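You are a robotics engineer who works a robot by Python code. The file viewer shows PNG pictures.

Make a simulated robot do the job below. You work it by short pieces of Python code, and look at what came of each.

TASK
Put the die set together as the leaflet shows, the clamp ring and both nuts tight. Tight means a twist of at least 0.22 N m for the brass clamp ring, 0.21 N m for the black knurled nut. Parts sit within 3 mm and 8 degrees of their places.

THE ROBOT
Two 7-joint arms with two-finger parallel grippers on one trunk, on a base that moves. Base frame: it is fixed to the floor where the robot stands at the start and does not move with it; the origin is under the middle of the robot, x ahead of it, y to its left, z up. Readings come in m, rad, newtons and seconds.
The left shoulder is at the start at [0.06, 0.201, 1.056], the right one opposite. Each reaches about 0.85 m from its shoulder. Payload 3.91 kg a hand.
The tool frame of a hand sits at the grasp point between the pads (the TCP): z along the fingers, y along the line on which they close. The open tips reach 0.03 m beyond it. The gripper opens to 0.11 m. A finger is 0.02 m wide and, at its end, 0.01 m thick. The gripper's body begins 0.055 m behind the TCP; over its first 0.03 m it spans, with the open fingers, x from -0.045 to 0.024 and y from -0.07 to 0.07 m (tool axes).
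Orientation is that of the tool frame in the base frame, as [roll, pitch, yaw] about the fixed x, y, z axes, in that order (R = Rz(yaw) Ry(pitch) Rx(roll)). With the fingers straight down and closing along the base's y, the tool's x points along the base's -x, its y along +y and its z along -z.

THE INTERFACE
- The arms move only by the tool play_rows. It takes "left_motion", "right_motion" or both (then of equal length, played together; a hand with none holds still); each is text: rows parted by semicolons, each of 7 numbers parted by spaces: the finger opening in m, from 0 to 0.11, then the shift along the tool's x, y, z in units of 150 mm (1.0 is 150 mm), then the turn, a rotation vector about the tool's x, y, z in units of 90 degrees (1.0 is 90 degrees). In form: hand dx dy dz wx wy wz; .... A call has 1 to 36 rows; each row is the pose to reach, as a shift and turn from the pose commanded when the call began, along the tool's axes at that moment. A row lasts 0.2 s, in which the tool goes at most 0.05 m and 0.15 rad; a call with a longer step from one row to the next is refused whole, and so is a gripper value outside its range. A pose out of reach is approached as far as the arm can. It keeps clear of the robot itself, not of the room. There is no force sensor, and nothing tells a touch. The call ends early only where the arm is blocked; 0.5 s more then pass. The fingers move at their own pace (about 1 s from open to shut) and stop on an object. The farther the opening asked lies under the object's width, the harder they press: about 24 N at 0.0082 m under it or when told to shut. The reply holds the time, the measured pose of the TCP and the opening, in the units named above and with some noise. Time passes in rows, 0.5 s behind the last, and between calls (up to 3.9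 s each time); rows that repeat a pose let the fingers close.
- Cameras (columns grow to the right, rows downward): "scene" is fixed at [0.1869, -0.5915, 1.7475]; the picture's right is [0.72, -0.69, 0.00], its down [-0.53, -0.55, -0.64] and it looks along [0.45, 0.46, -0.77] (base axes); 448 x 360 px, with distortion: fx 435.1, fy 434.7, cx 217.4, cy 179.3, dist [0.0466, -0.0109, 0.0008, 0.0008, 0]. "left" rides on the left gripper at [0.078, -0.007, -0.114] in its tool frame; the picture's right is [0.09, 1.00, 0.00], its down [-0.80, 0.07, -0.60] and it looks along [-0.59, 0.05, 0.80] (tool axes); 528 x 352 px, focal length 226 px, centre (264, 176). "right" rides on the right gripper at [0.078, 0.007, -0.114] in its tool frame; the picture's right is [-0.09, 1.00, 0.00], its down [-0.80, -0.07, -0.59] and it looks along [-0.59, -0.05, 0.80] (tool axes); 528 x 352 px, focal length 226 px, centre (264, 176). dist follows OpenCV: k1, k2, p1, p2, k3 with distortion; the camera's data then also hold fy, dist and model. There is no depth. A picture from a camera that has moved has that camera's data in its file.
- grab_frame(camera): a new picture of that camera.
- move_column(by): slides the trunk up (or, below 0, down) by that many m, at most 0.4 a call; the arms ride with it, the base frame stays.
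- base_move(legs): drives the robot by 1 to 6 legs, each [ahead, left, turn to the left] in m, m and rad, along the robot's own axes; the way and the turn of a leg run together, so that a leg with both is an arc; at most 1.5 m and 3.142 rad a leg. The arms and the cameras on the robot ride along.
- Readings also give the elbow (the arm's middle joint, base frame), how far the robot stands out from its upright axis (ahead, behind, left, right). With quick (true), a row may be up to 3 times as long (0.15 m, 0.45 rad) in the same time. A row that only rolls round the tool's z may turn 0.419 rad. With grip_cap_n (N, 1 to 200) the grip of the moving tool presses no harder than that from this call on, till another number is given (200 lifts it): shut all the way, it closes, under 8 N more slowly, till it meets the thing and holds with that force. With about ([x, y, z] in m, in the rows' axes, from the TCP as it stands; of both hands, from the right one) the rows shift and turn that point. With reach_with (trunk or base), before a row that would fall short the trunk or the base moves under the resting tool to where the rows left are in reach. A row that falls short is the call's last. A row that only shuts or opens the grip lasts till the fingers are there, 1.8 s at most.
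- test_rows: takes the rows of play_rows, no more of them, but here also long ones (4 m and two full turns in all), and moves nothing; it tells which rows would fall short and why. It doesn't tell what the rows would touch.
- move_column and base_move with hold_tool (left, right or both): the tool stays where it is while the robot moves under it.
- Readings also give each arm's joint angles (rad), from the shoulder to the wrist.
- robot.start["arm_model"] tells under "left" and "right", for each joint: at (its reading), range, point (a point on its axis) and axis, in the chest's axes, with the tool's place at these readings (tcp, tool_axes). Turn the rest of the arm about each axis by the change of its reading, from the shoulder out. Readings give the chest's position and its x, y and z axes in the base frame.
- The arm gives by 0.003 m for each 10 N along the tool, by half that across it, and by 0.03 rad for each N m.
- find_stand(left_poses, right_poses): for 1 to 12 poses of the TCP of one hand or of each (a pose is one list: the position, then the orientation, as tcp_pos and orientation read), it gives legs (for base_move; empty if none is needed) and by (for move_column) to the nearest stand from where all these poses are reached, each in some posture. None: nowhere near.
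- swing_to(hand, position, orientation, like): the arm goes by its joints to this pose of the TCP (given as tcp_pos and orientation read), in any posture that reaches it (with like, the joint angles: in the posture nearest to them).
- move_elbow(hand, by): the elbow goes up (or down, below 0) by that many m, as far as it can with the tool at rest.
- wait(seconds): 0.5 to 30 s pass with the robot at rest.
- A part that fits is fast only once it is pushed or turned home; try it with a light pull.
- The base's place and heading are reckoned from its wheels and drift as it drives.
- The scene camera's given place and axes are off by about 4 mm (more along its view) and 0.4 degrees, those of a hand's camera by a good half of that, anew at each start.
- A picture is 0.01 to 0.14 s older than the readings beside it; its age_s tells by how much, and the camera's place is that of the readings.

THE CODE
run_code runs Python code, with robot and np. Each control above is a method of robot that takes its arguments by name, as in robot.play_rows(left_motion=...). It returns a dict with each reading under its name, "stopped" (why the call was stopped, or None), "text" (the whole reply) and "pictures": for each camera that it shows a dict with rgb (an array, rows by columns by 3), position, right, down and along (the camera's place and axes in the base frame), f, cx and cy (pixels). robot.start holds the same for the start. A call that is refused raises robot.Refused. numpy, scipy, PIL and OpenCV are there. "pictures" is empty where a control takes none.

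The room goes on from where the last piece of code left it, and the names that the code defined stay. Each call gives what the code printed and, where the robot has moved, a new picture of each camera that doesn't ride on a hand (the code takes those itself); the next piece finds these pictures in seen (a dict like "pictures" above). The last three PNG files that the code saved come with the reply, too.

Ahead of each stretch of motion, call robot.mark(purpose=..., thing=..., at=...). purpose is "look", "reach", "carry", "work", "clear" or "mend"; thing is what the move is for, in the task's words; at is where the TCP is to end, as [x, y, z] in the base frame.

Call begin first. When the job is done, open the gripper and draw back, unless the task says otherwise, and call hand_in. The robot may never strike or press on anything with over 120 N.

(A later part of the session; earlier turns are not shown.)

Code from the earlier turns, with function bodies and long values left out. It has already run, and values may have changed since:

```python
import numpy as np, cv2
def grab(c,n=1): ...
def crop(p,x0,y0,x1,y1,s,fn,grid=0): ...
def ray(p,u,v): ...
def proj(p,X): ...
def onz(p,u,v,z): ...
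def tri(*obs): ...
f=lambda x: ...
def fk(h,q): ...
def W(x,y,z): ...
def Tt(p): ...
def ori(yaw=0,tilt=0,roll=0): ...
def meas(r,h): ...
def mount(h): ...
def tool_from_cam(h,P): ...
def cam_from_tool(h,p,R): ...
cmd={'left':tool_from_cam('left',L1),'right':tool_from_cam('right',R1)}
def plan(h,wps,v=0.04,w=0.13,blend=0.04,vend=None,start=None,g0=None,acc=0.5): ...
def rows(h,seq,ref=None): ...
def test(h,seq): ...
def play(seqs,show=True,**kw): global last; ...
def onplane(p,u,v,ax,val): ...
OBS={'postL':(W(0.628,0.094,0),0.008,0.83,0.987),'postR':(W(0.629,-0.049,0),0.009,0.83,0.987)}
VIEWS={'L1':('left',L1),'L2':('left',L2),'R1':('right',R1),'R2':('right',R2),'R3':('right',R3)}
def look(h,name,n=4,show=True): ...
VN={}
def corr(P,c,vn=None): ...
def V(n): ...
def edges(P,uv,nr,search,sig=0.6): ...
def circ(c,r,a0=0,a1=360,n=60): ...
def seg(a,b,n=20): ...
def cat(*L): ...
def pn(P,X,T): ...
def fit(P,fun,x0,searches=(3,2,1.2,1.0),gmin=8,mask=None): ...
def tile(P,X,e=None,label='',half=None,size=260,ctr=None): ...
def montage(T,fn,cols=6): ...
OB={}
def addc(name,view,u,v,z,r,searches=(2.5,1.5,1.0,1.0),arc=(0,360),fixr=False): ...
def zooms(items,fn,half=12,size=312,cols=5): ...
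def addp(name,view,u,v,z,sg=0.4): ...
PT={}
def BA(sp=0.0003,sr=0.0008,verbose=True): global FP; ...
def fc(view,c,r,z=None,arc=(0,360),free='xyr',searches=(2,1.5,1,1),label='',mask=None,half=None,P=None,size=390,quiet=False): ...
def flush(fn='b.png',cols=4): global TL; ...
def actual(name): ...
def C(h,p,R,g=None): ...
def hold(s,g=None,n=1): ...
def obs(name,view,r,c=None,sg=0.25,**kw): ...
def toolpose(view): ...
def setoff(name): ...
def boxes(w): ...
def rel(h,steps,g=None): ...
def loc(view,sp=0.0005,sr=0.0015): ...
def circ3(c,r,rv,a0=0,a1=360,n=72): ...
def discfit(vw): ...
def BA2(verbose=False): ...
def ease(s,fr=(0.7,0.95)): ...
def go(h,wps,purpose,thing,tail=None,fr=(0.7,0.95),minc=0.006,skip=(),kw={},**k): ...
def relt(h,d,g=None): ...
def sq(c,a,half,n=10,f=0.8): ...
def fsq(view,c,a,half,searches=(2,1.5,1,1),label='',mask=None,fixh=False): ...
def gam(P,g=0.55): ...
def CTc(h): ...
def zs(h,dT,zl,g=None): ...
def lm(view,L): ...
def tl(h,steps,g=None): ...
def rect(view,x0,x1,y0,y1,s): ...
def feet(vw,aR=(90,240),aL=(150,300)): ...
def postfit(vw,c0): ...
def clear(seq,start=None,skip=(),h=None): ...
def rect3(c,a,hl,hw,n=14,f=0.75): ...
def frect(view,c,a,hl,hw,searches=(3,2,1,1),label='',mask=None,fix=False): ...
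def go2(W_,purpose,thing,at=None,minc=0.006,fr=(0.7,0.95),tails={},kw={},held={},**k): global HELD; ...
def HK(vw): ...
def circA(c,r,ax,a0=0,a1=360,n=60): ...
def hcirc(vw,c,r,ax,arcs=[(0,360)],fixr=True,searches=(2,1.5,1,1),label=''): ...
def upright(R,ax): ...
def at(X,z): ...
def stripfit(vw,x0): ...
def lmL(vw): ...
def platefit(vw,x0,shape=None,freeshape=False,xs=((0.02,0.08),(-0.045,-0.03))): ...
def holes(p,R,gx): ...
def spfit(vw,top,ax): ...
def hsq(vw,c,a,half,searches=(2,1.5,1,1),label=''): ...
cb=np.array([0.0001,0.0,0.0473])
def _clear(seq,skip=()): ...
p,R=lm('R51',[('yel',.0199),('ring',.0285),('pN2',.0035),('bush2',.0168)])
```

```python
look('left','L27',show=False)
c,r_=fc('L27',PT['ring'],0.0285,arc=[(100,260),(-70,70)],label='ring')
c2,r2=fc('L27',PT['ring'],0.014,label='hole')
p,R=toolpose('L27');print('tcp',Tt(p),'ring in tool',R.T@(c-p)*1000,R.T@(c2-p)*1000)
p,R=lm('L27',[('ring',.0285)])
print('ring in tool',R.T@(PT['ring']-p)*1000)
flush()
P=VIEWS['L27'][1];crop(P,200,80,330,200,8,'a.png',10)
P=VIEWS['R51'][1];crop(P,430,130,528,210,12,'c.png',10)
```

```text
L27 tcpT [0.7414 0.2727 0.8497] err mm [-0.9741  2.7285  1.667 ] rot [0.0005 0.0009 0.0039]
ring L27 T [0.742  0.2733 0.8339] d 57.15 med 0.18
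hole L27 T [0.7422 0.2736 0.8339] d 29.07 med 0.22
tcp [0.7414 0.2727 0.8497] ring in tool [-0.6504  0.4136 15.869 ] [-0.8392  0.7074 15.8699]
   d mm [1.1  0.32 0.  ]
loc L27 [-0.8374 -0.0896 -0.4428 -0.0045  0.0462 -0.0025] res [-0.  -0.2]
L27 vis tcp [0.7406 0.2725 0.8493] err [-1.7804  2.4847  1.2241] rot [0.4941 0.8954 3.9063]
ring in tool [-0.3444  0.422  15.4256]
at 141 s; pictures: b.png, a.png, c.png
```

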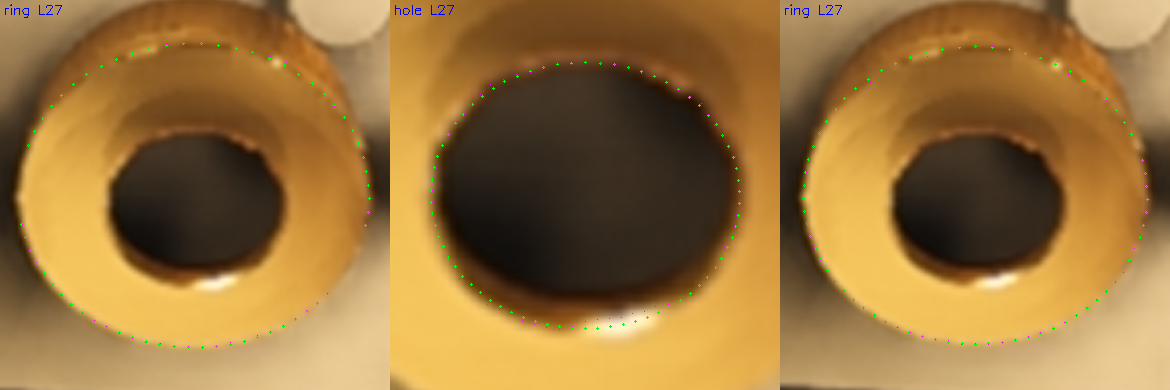

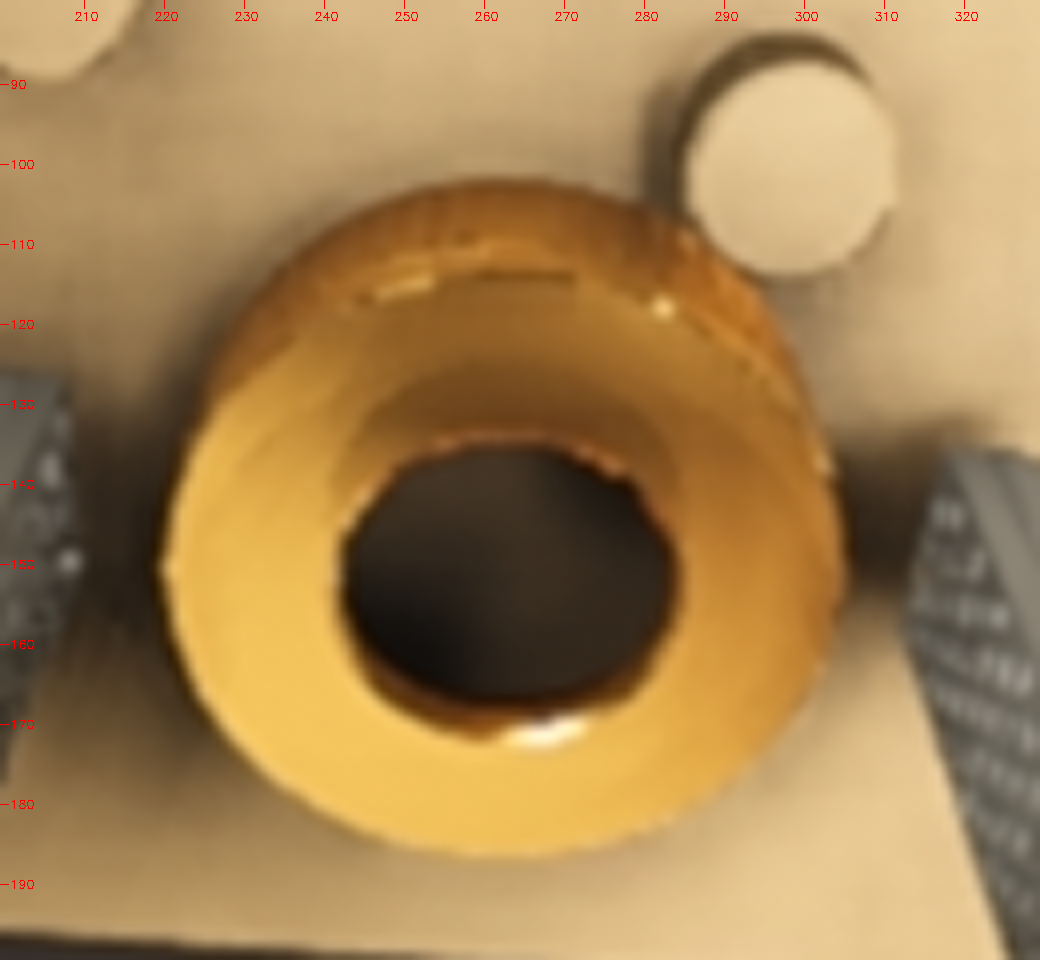

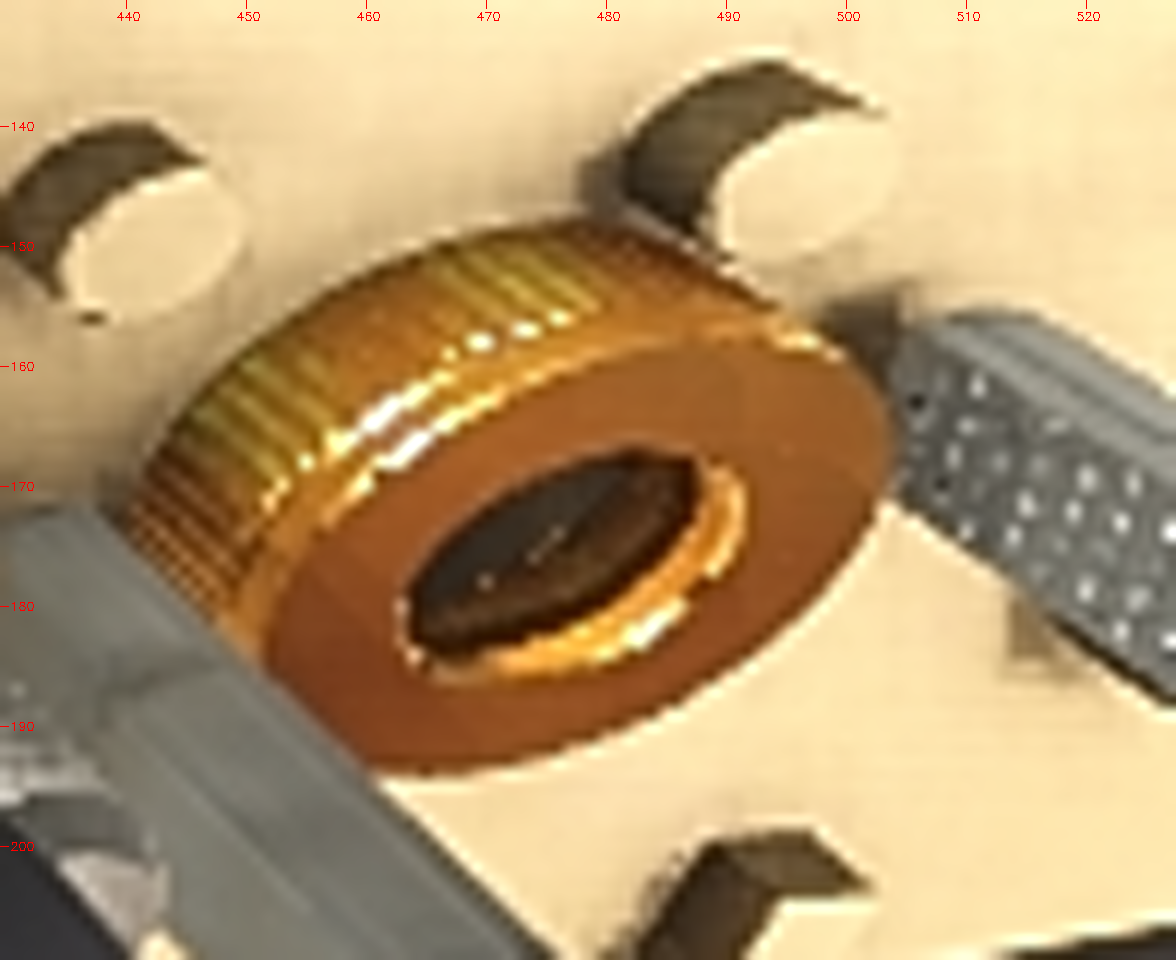

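```python
sR=zs('right',(0,0.1),[-2,-4,-5]);sR+=hold(sR,0.05,1)
e=relt('left',(-0.5,0.4,-1.5))
sL=[relt('left',(-0.3,0.3,-1.0),0.072),(e[0],e[1],0.067),(e[0],e[1],0.062),(e[0],e[1],0.045)]
sL+=hold(sL,n=1);sR+=hold(sR,n=1)
robot.mark(purpose='carry',thing='grey square-hole bush',at=sR[-1][0].tolist())
r=play({'right':sR,'left':sL})
look('right','R52')
p,R=lm('R52',[('yel',.0199),('pN2',.0035),('bush2',.0168)])
for z in (0.9145,):
    fc('R52',W(0.6245,0.0266,z),0.0187,arc=[(130,230),(-50,50)],free='xyz',label='col')
look('left','L28',show=False)
hcirc('L28',np.array([0,0,0.017]),0.0286,[0,0,1],arcs=[(-65,65),(115,245)],fixr=False)
hcirc('L28',np.array([0,0,0.017]),0.0145,[0,0,1],fixr=False)
flush(cols=3)
```

```text
right t=143.0 T [0.6242 0.0271 0.9388] err mm [-1.8604  1.229   1.    ] rot [-0.0005  0.003   0.0028] grip 0.0503 q [-0.29, 0.721, 0.469, 1.873, -0.705, 0.984, 1.229] col [-0.5, 0.09]
left t=143.0 T [0.7407 0.2736 0.8497] err mm [-2.1892  3.1057  0.1265] rot [-0.0003  0.0013  0.0029] grip 0.0566 q [-0.089, 0.744, -0.302, 1.698, -0.23, 0.688, 0.218] col [-0.5, 0.09]
R52 tcpT [0.6249 0.0269 0.9387] err mm [-1.2266  0.9607  0.9342] rot [-0.0008  0.0006  0.0053]
   d mm [ 2.71 -2.85  0.  ]
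   d mm [1.11 0.61 0.  ]
   d mm [ 1.56 -0.98  0.  ]
loc R52 [-0.8579 -0.5306 -1.5676  1.2386  0.4229 -0.3124] res [ 0.4 -0.  -0.4  0.4 -0.1 -1. ]
R52 vis tcp [0.6241 0.0262 0.9372] err [-1.9695  0.2786 -0.6308] rot [0.3719 1.2908 4.9425]
col R52 T [0.6231 0.0263 0.9177] d 37.40 med 0.16
L28 tcpT [0.7421 0.2732 0.8491] err mm [-0.7622  2.7839 -0.4434] rot [-0.0015  0.0031  0.0024]
 L28 [-0.3225  0.2407 17.    ] d 58.35 med 0.29
 L28 [-0.8294  0.2256 17.    ] d 29.04 med 0.39
at 143 s; pictures: scene, a.png, b.png
```

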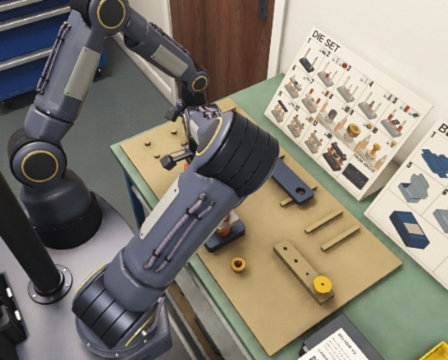

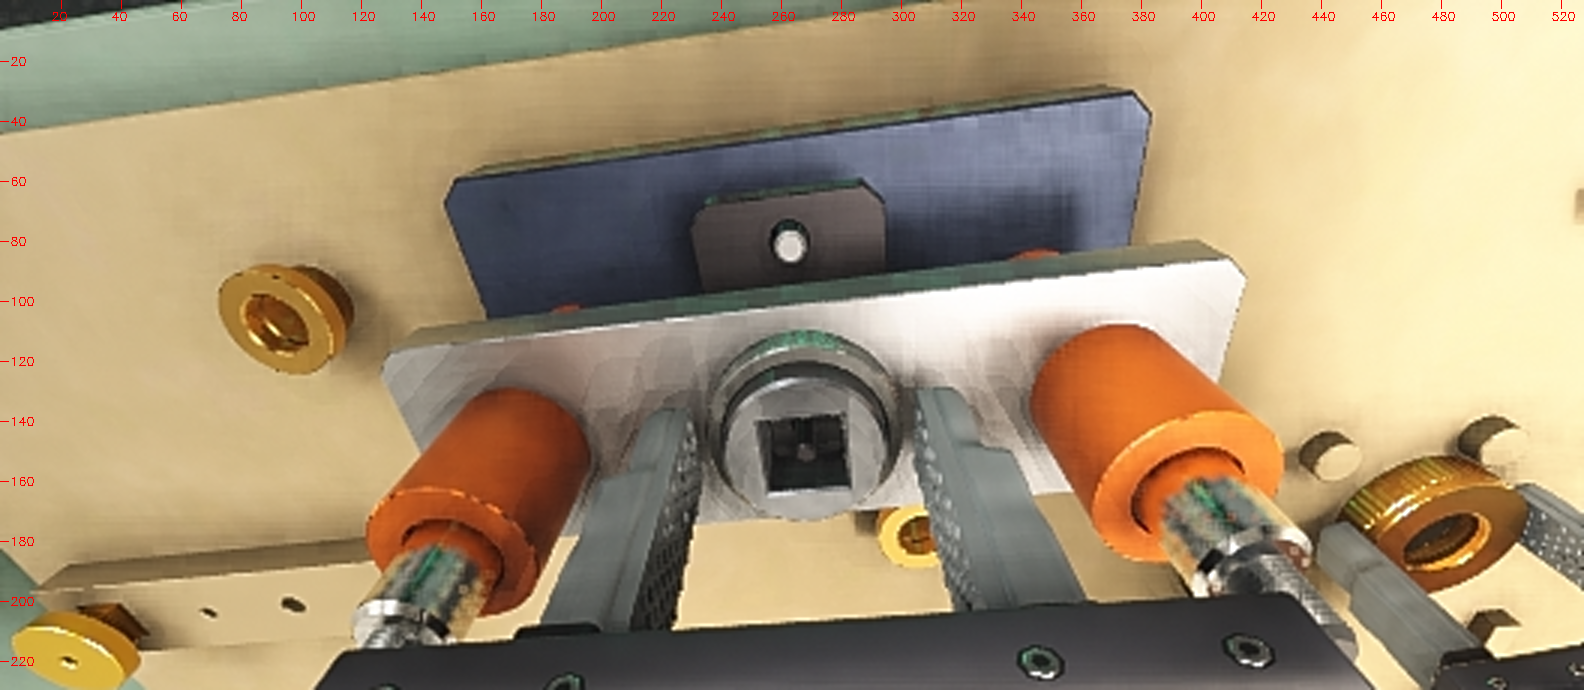

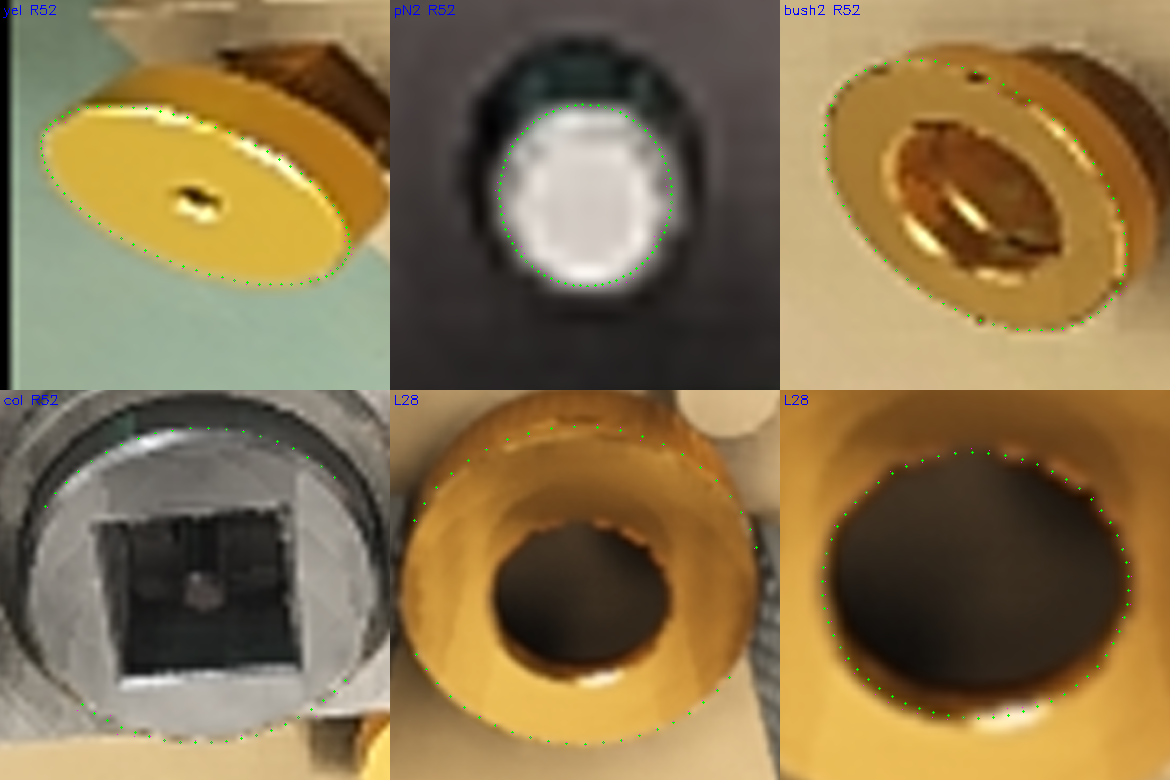

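```python
fc('R52',W(0.6247,0.0266,0.916),0.0187,arc=[(130,230),(-50,50)],free='yzr',label='col')
fc('R52',W(0.6251,0.0266,0.9072),0.0235,arc=[(110,250)],free='xy',label='boss')
fc('R52',W(0.6243,0.027,0.9146),0.0022,free='xy',label='pin')
for v in ['R50','R51','R52']:
    hcirc(v,np.array([0.0001,0,0.0203]),0.0187,[0,0,1],arcs=[(-50,50),(130,230)],fixr=False)
flush(cols=3)
P=VIEWS['R52'][1];crop(P,225,100,315,185,12,'a.png',10)
P=VIEWS['R48'][1];crop(P,215,70,325,185,9,'c.png',10)
```

```text
col R52 T [0.6247 0.0261 0.9149] d 38.18 med 0.16
boss R52 T [0.6249 0.026  0.9072] d 47.00 med 0.30
pin R52 T [0.6242 0.0265 0.9146] d 4.40 med 0.16
 R50 [ 0.2573 -0.0081 20.3   ] d 37.90 med 0.15
 R51 [ 0.2279  0.026  20.3   ] d 37.95 med 0.11
 R52 [ 0.5328  0.0856 20.3   ] d 37.67 med 0.17
at 143 s; pictures: b.png, a.png, c.png
```

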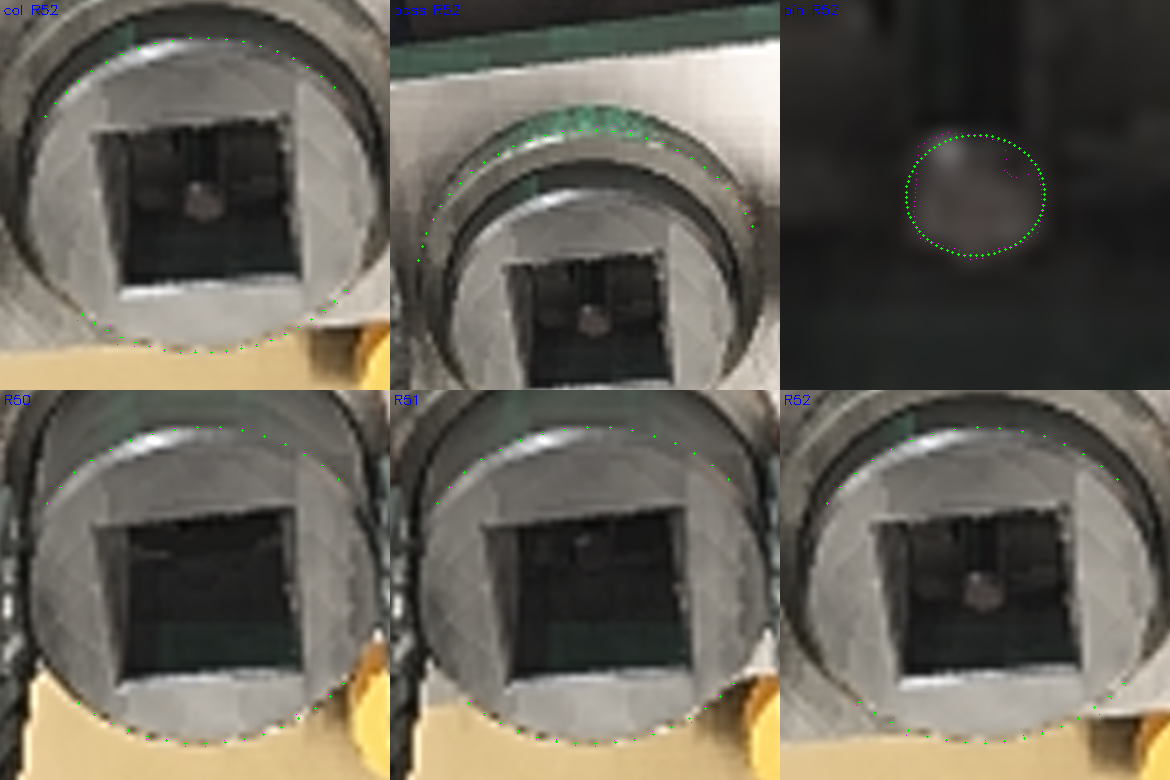

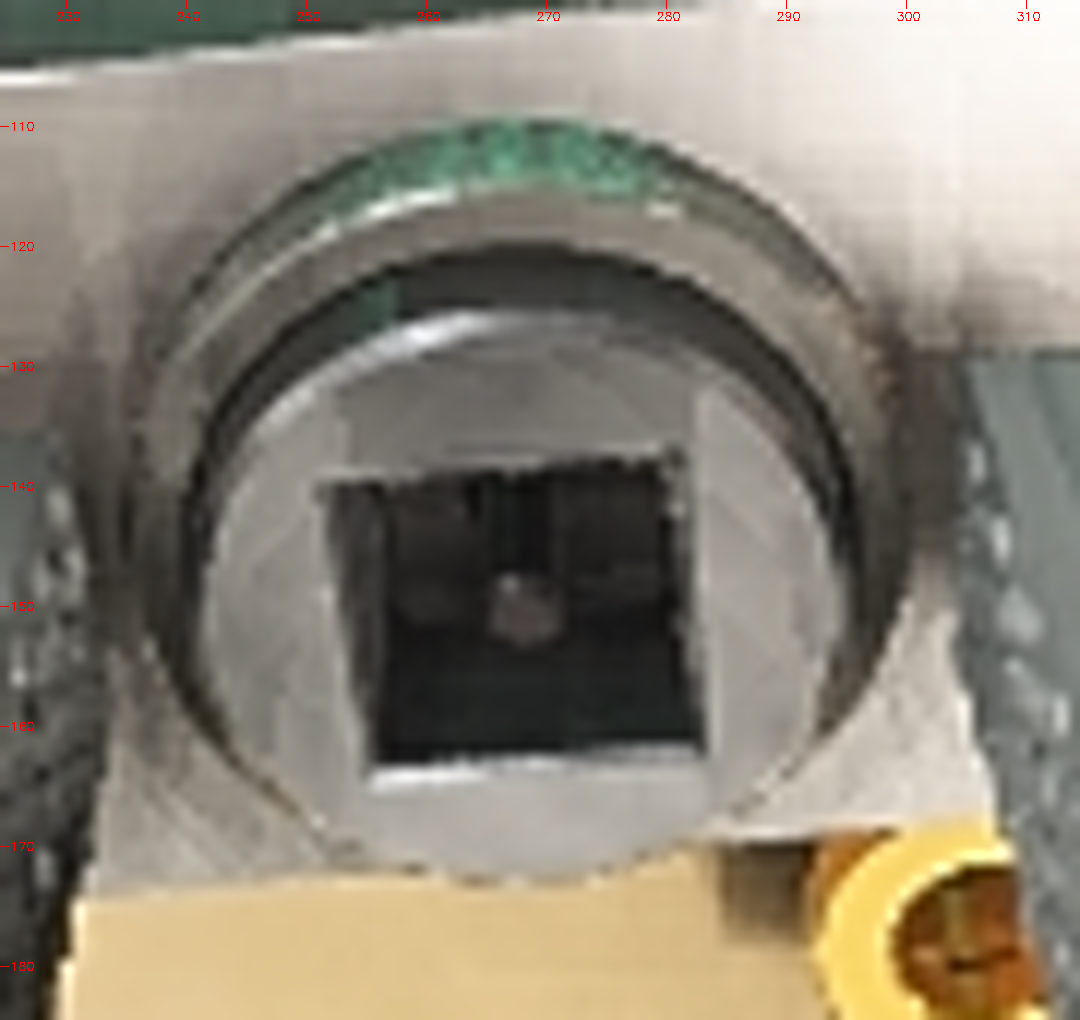

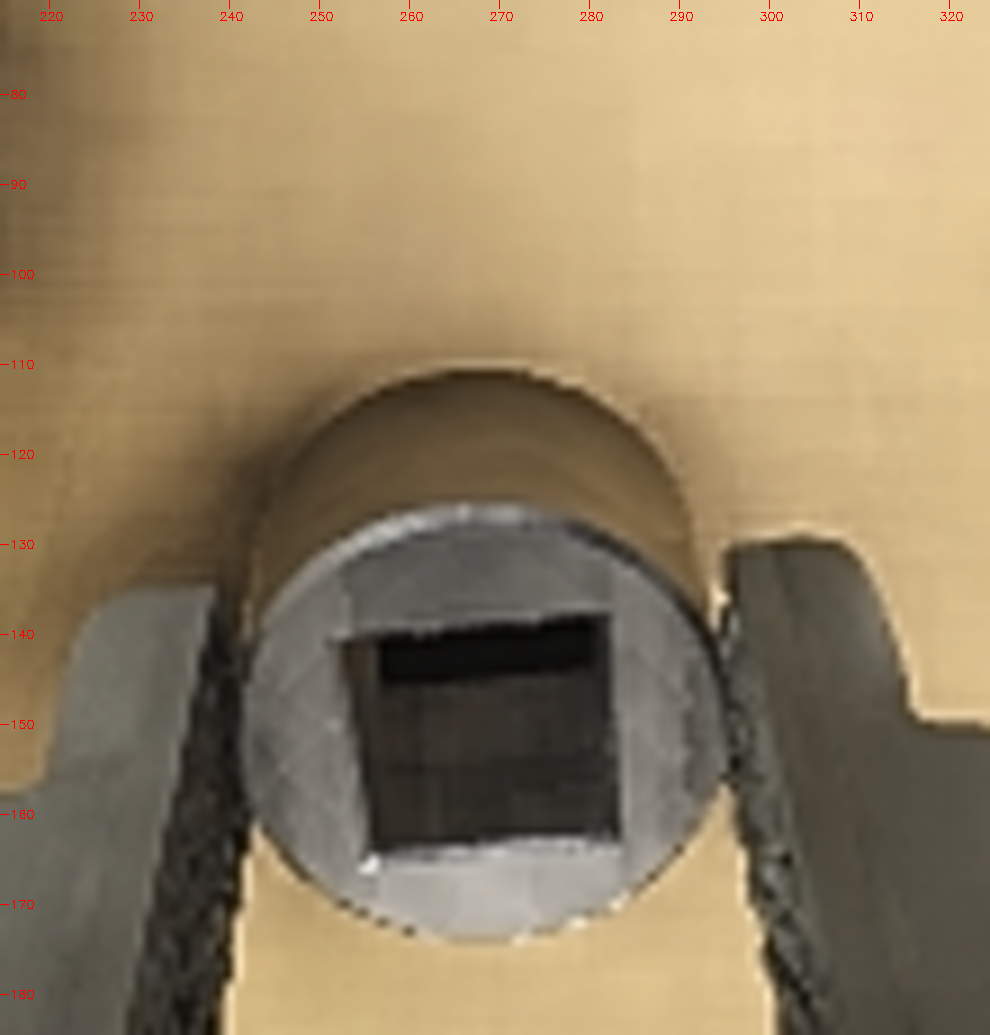

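```python
PT.pop('col',None);PT.pop('ring',None)
items=[]
for n,(h,P) in VIEWS.items():
    if h not in('left','right'): continue
    Pv=V(n);d=PT['yel']-Pv['position'];z=d@Pv['along']
    if z<0.05: continue
    uv=proj(Pv,PT['yel']-[0,0,0.012])[0]
    if 15<uv[0]<513 and 15<uv[1]<195:
        items.append((z,n,uv))
items.sort(key=lambda x:x[0]);print([(n,round(z,3)) for z,n,uv in items])
T_=[]
for z,n,uv in items[:15]:
    Pv=V(n);T_.append(tile(Pv,np.array([PT['yel']]),label=n,half=int(0.04*226/z),size=320,ctr=uv))
montage(T_,'a.png',5)
```

```text
[('R12', np.float64(0.127)), ('R11', np.float64(0.129)), ('R23', np.float64(0.13)), ('R24', np.float64(0.13)), ('R19', np.float64(0.133)), ('R18', np.float64(0.134)), ('R4', np.float64(0.182)), ('R46', np.float64(0.291)), ('R32', np.float64(0.297)), ('R34', np.float64(0.306)), ('R33', np.float64(0.312)), ('R45', np.float64(0.342)), ('R44', np.float64(0.35)), ('L1', np.float64(0.418)), ('R1', np.float64(0.436))]
at 143 s; pictures: a.png
```

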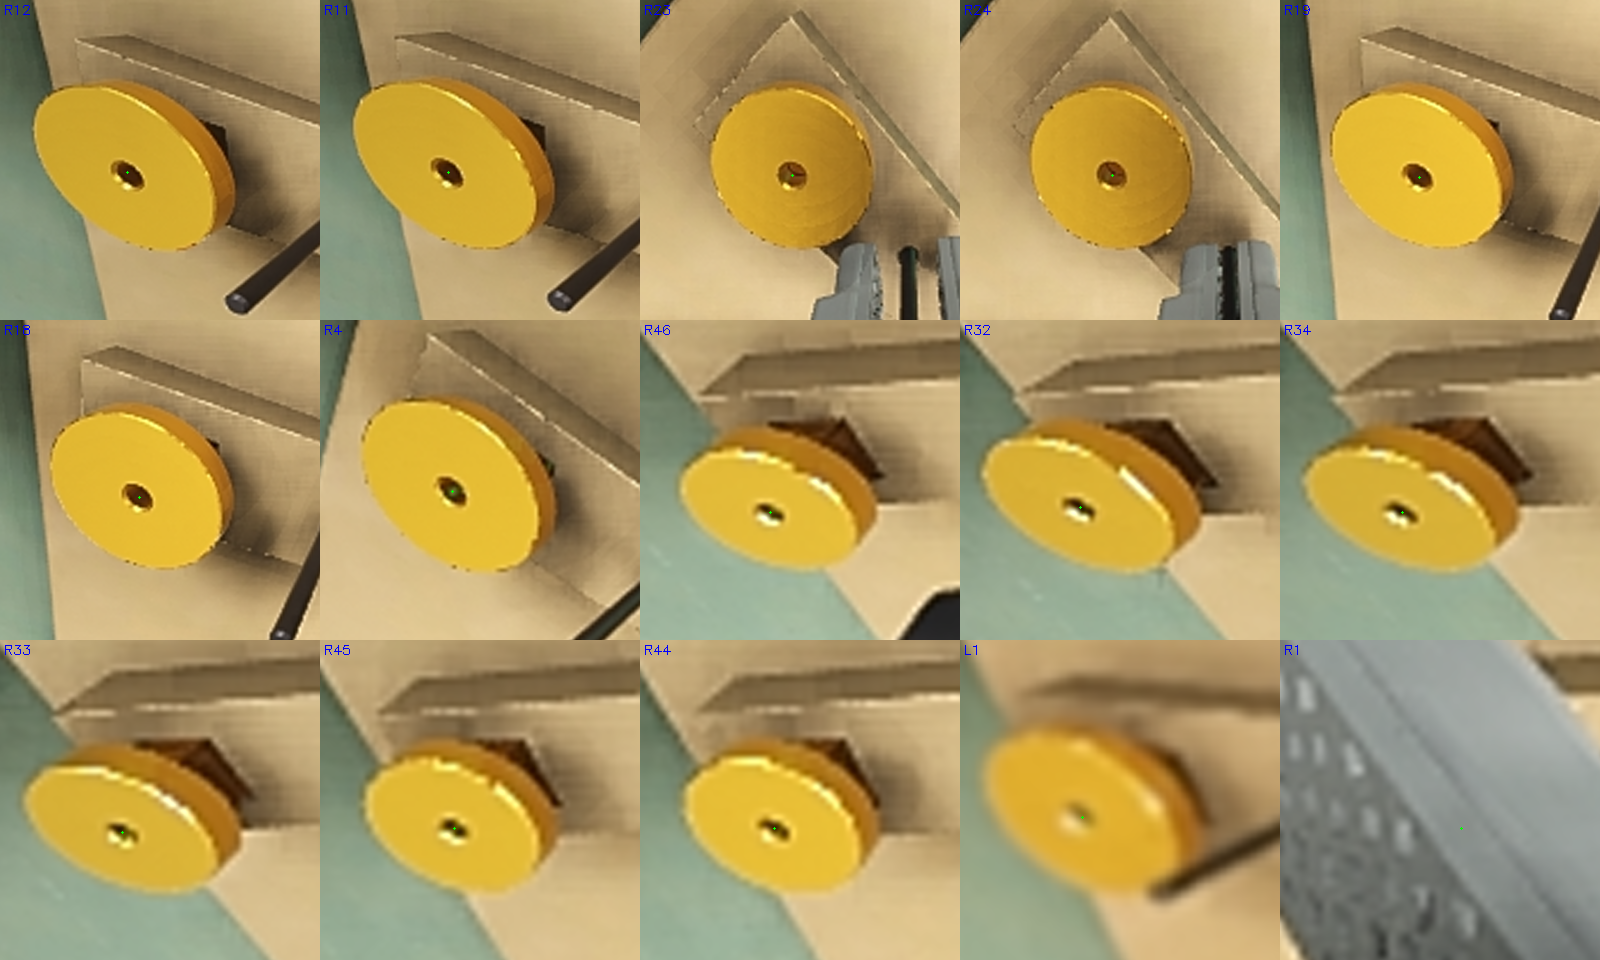

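```python
OBS['col']=(W(0.6247,0.0266,0.9),0.019,0.9,0.916)
cC=W(0.6249,0.0267,0)
yR=Tt(PT['yel']);print(yR)
pR=cmd['right'][0];pL=cmd['left'][0]
wR=[(at(pR,1.045),None,0.055),C('right',W(0.70,-0.20,1.04),ori(0),0.06),C('right',at(PT['yel'],0.96),ori(0),0.06),C('right',at(PT['yel'],0.8745),ori(0),0.06)]
wL=[(at(pL,0.90),None,None),C('left',W(0.72,0.23,1.045),ori(55)),C('left',at(cC,1.045),ori(112)),C('left',at(cC,0.952),ori(112))]
sR=ease(plan('right',wR,blend=0.05,vend=0.34));sL=ease(plan('left',wL,blend=0.05,vend=0.34))
HELD=0;print(len(sR),clear(sR));test('right',sR)
HELD=0.058;print(len(sL),clear(sL));test('left',sL)
n=max(len(sR),len(sL))
for i in range(n):
    a=sR[min(i,len(sR)-1)];b=sL[min(i,len(sL)-1)];print(i,Tt(a[0]).round(3),Tt(b[0]).round(3),np.linalg.norm(a[0]-b[0]).round(3))
```

```text
[ 0.7239 -0.2928  0.8554]
18 (0.0118, 'spR', 'f2', 1)
every row is in reach
21 (0.0108, 'col', 'f1', 20)
left hand would fall short: row 12, 13, 14, 15, 16, 17, 18, 19, 20, 21 (row 12: the arm would meet the other arm; short by 0.009 m and 0.035 rad; the last pose is in reach with the trunk moved by -0.3 m; with reach_with the robot looks for a place from which the rows are in reach)
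0 [0.626 0.026 0.956] [0.743 0.27  0.869] 0.285
1 [0.626 0.026 0.994] [0.742 0.268 0.907] 0.282
2 [0.627 0.024 1.031] [0.738 0.261 0.931] 0.28
3 [ 0.637 -0.006  1.044] [0.735 0.254 0.954] 0.292
4 [ 0.648 -0.041  1.043] [0.731 0.247 0.977] 0.307
5 [ 0.66  -0.076  1.042] [0.728 0.24  1.   ] 0.327
6 [ 0.672 -0.112  1.042] [0.725 0.233 1.023] 0.35
7 [ 0.684 -0.147  1.041] [0.719 0.223 1.041] 0.372
8 [ 0.695 -0.183  1.04 ] [0.709 0.2   1.044] 0.382
9 [ 0.705 -0.216  1.026] [0.697 0.174 1.044] 0.39
10 [ 0.712 -0.244  1.003] [0.685 0.149 1.044] 0.395
11 [ 0.72  -0.271  0.979] [0.673 0.123 1.044] 0.402
12 [ 0.725 -0.292  0.949] [0.661 0.098 1.044] 0.406
13 [ 0.725 -0.294  0.912] [0.649 0.072 1.044] 0.397
14 [ 0.725 -0.294  0.886] [0.637 0.047 1.044] 0.385
15 [ 0.725 -0.294  0.878] [0.627 0.025 1.029] 0.366
16 [ 0.725 -0.294  0.874] [0.626 0.024 0.99 ] 0.352
17 [ 0.725 -0.294  0.874] [0.626 0.024 0.964] 0.345
18 [ 0.725 -0.294  0.874] [0.626 0.024 0.955] 0.342
19 [ 0.725 -0.294  0.874] [0.626 0.024 0.952] 0.342
20 [ 0.725 -0.294  0.874] [0.626 0.024 0.951] 0.341
at 143 s; pictures: scene
```

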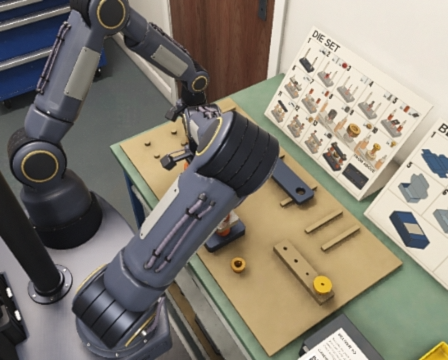

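```python
def both(S,purpose,thing,at_=None,**kw):
    n=max(len(s) for s in S.values());S={h:list(s)+[s[-1]]*(n-len(s)) for h,s in S.items()}
    ix=range(n) if n<=36 else [int(round(i)) for i in np.linspace(0,n-1,36)]
    t=robot.test_rows(**{h+'_motion':rows(h,[s[i] for i in ix]) for h,s in S.items()});print(t['text'])
    if 'fall short' in t['text']: raise RuntimeError('not moved')
    h=list(S)[0];robot.mark(purpose=purpose,thing=thing,at=(S[h][-1][0] if at_ is None else at_).tolist())
    return play(S,**kw)
r=both({'left':sL,'right':sR},'carry','brass clamp ring')
P=look('left','L29',show=False);crop(P,0,0,528,260,3,'a.png',20)
P=look('right','R53',show=False);crop(P,0,0,528,230,3,'b.png',20)
```

```text
every row is in reach
left t=148.3 T [0.6255 0.0262 0.9538] err mm [-0.8565  2.452   2.6   ] rot [-0.0007 -0.0013  0.0008] grip 0.0566 q [-1.031, 0.66, -0.562, 1.915, 0.042, 0.829, 2.461] col [-0.5, 0.09]
right t=148.3 T [ 0.7234 -0.2941  0.8727] err mm [-2.0331 -0.3214 -1.1   ] rot [-0.0026  0.001  -0.0026] grip 0.0592 q [0.44, 0.628, 0.304, 1.74, -0.721, 0.857, 0.311] col [-0.5, 0.09]
L29 tcpT [0.6255 0.0258 0.9516] err mm [-0.8642  2.0752  0.4478] rot [-0.0009 -0.0016  0.0008]
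R53 tcpT [ 0.7238 -0.2945  0.8737] err mm [-1.5923 -0.7022 -0.0607] rot [-0.0036 -0.0017 -0.002 ]
at 148 s; pictures: scene, a.png, b.png
```

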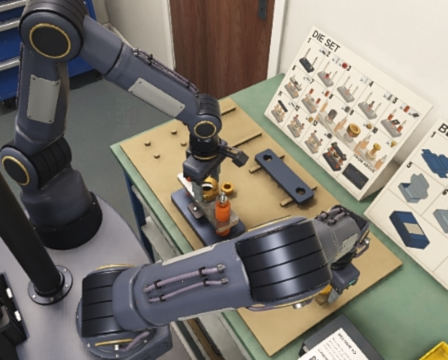

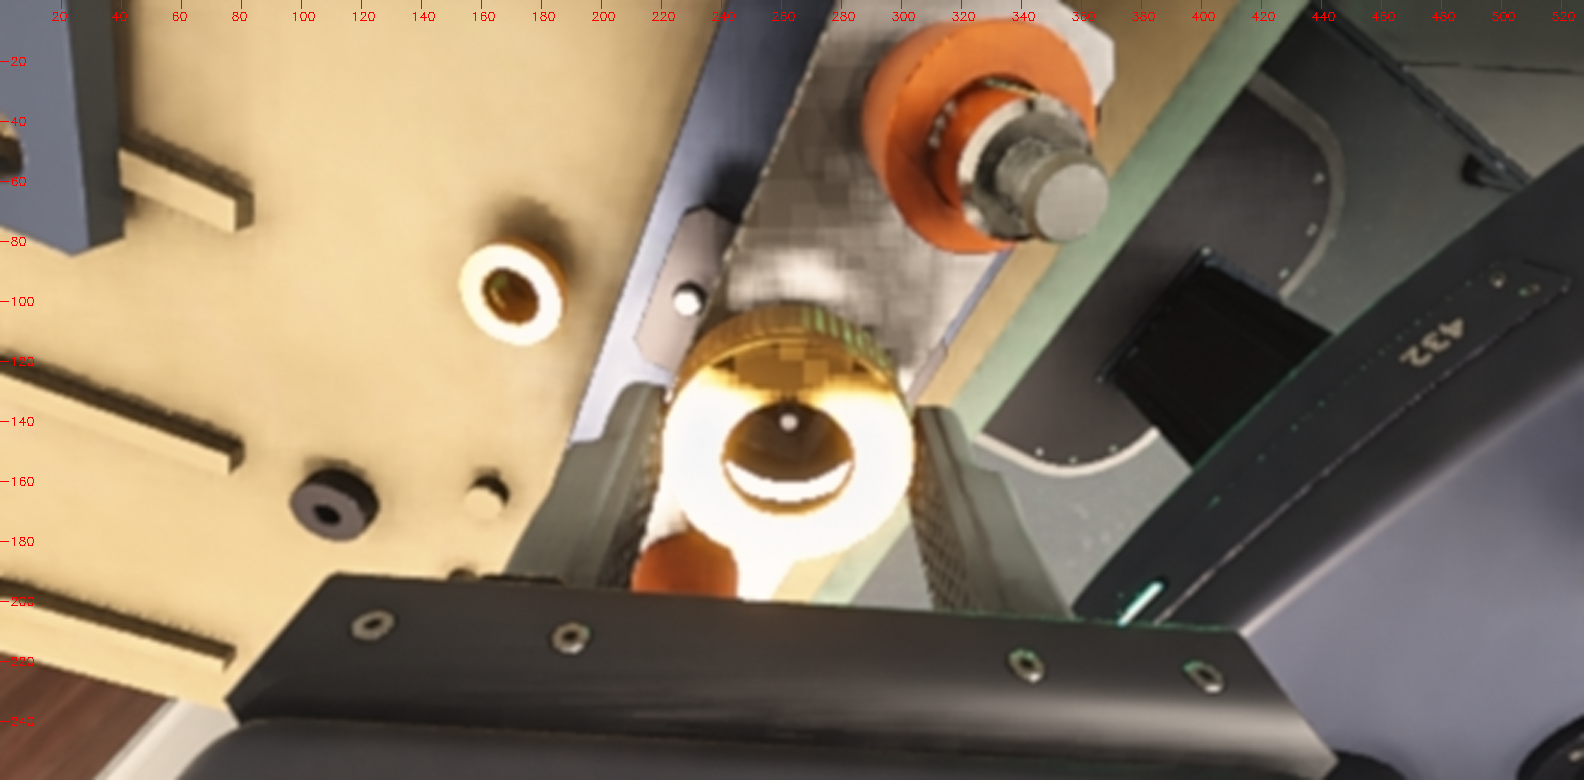

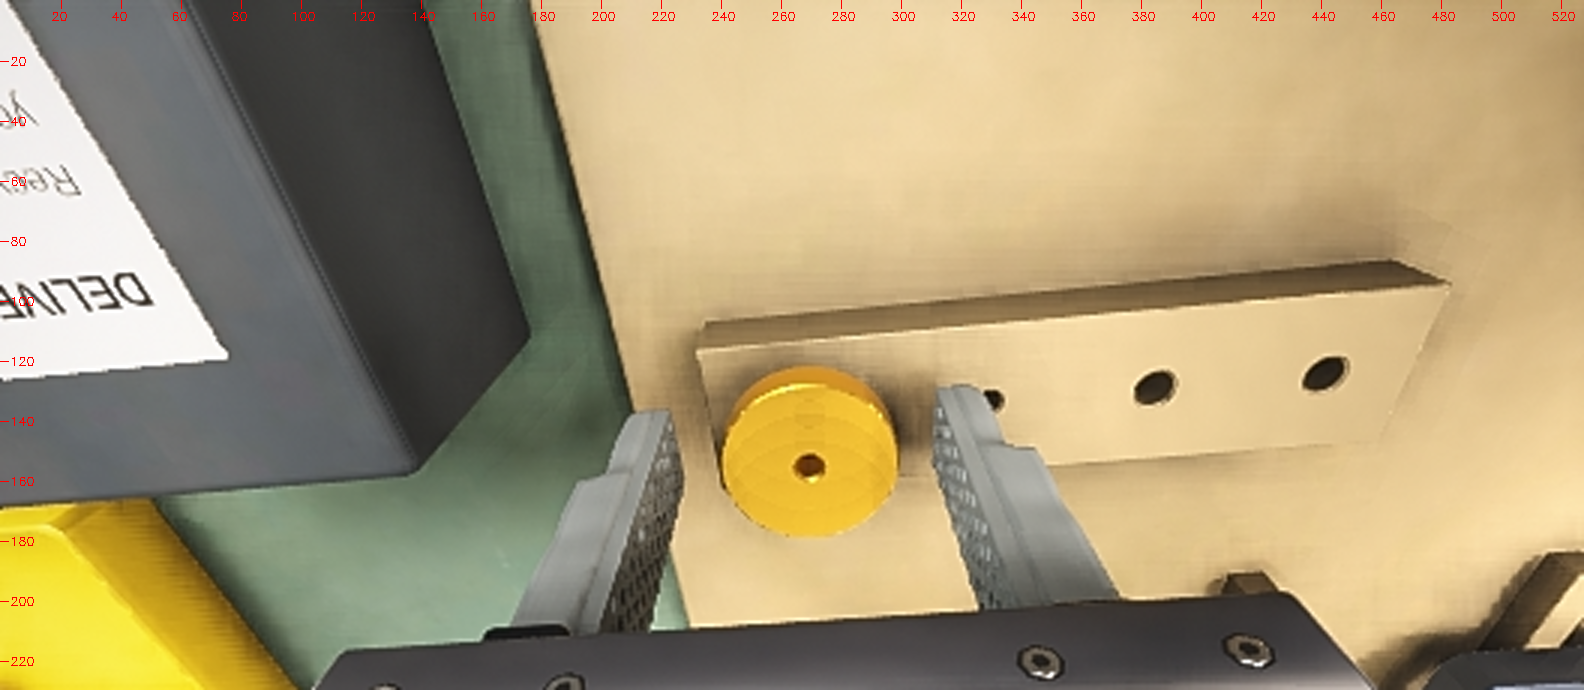

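```python
PT['ndP']=W(0.6243,0.0269,0.9146)
print(Tt(PT['nut2']),Tt(PT['pF2']),Tt(PT['bush1']))
p,R=lm('L29',[('poR',.004),('bush1',.0168),('nut2',.0152),('pF2',.0035),('ndP',.0022)])
for v in ['L28','L29']:
    hcirc(v,np.array([0,0,0.0165]),0.0145,[0,0,1],fixr=False,label='hole')
    hcirc(v,np.array([0,0,0.0375]),0.029,[0,0,1],arcs=[(-50,50)],label='bot')
flush(cols=5)
print('boss in tool',R.T@(W(0.6250,0.0266,0.9072)-p)*1000)
crop(VIEWS['L29'][1],210,90,320,195,9,'a.png',10)
```

```text
[0.764  0.2013 0.8257] [0.6584 0.0265 0.8703] [0.7122 0.0647 0.836 ]
   d mm [ 0.53 -0.07  0.  ]
   d mm [ 0.44 -0.06  0.  ]
   d mm [ 0.47 -0.23  0.  ]
   d mm [0.27 0.32 0.  ]
   d mm [ 0.57 -0.06  0.  ]
loc L29 [-0.4646  0.1324  0.0591 -0.504  -0.2675  0.1472] res [-0.1  0.2  0.   0.1  0.   0.5 -0.2 -1.8  0.4  0.2]
L29 vis tcp [0.6251 0.0258 0.9517] err [-1.3444  2.1178  0.5066] rot [-1.3459 -1.9886  0.9474]
hole L28 [-0.5374  0.2047 16.5   ] d 28.94 med 0.39
bot L28 [-0.88    0.2167 37.5   ] d 58.00 med 0.10
hole L29 [-0.6385  0.1987 16.5   ] d 29.76 med 0.21
bot L29 [ 0.6407 -1.6338 37.5   ] d 58.00 med 0.26
boss in tool [-0.7853 -0.0676 44.5065]
at 148 s; pictures: b.png, a.png
```

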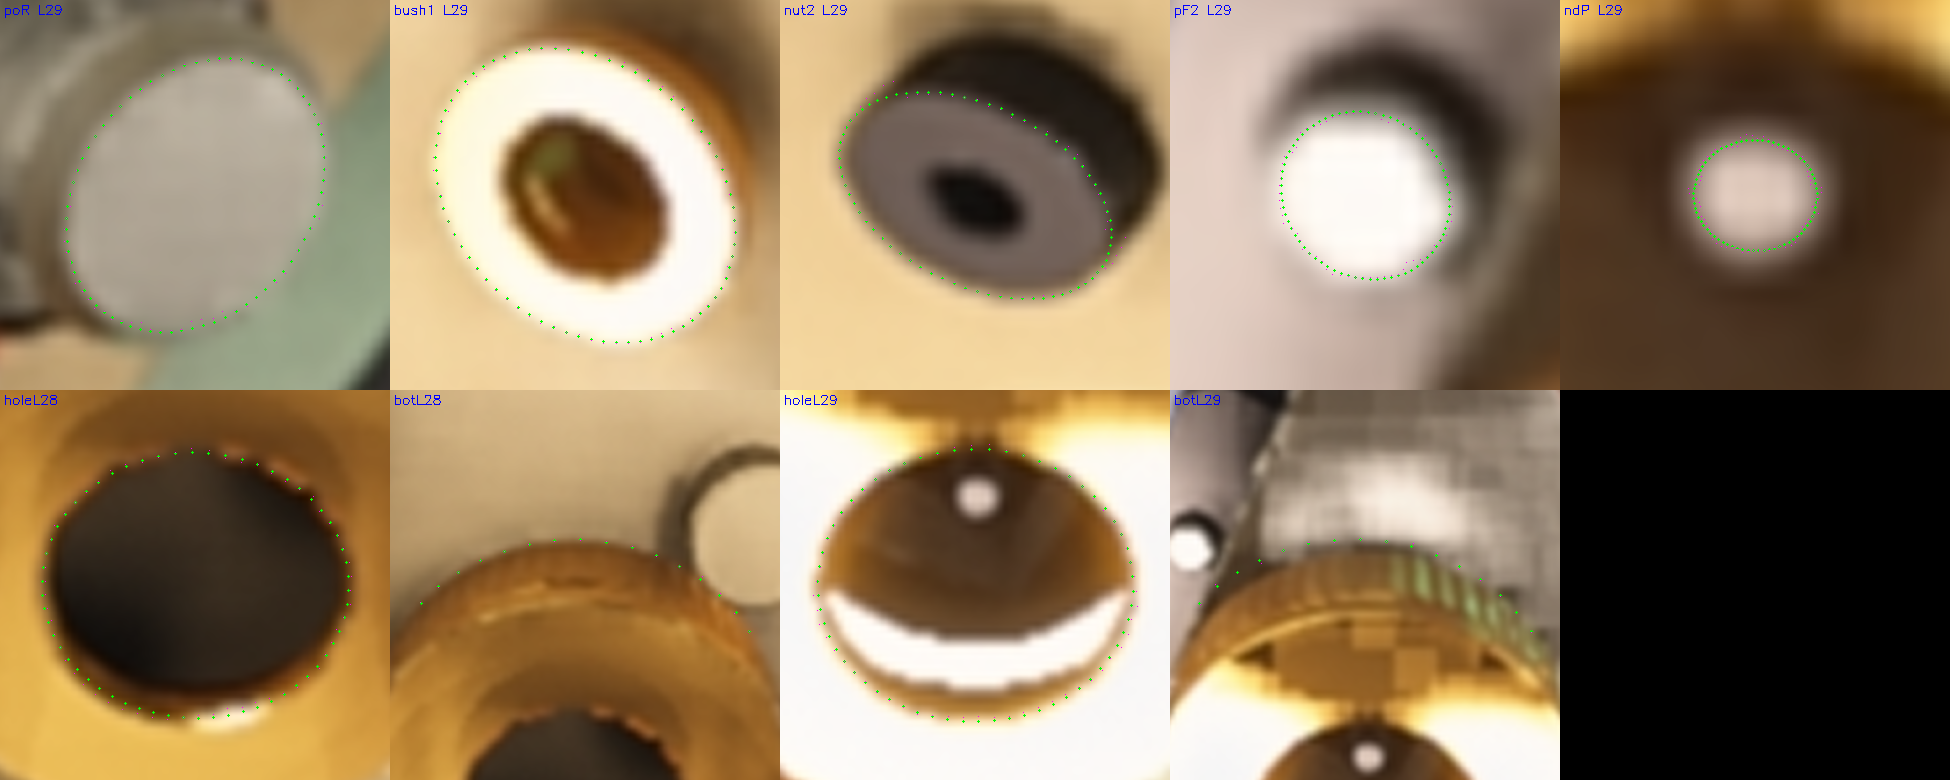

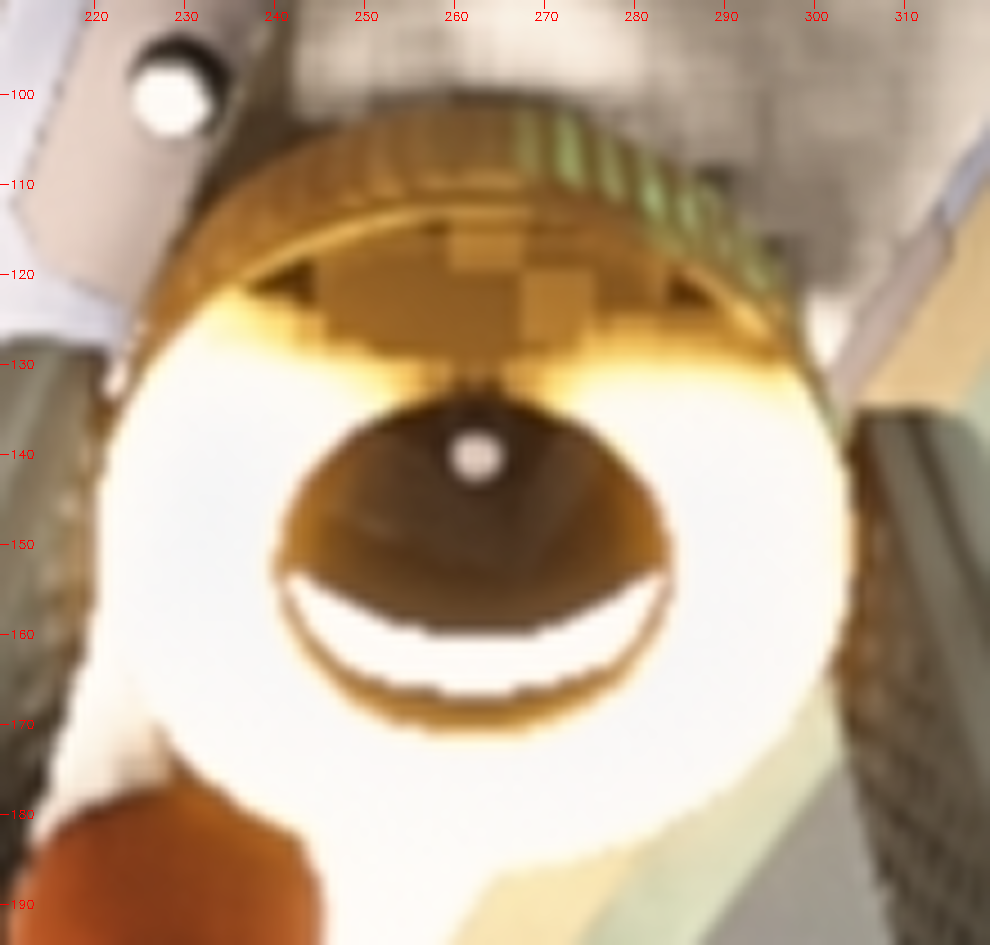

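```python
robot.mark(purpose='carry',thing='brass clamp ring',at=W(0.625,0.0266,0.942).tolist())
r=play({'left':tl('left',[(-0.1,-0.15,2.5),(-0.2,-0.25,6),(-0.2,-0.25,8.5),(-0.2,-0.25,10)])})
look('left','L30',show=False)
LMK=[('poR',.004),('bush1',.0168),('nut2',.0152),('ndP',.0022)]
p,R=lm('L30',LMK)
hcirc('L30',np.array([0,0,0.0165]),0.0148,[0,0,1],fixr=False,label='hole')
flush(cols=5)
print('boss in tool',R.T@(W(0.6250,0.0266,0.9072)-p)*1000)
crop(VIEWS['L30'][1],130,0,400,210,5,'a.png',10)
```

```text
left t=149.5 T [0.6255 0.0263 0.9431] err mm [-1.0517  2.251   1.8991] rot [-0.0007 -0.0013  0.0008] grip 0.0566 q [-1.019, 0.679, -0.555, 1.923, 0.051, 0.799, 2.452] col [-0.5, 0.09]
L30 tcpT [0.6246 0.0261 0.9436] err mm [-1.9404  2.0957  2.4436] rot [-0.0005  0.0002  0.0011]
   d mm [-0.38 -0.48  0.  ]
   d mm [-0.68  0.26  0.  ]
   d mm [-0.3   1.04  0.  ]
   d mm [-1.09  0.11  0.  ]
loc L30 [ 0.5482  0.2451 -0.34   -3.2172 -0.5881 -0.9379] res [ 0.4  0.6 -0.4 -0.2  0.7 -0.1 -1.9 -1.9]
L30 vis tcp [0.6251 0.0264 0.9433] err [-1.4427  2.4287  2.1004] rot [-3.5159 -0.9379  0.1845]
hole L30 [-0.259   0.1855 16.5   ] d 29.83 med 0.20
boss in tool [-0.3002  0.1372 36.1005]
at 149 s; pictures: scene, b.png, a.png
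```

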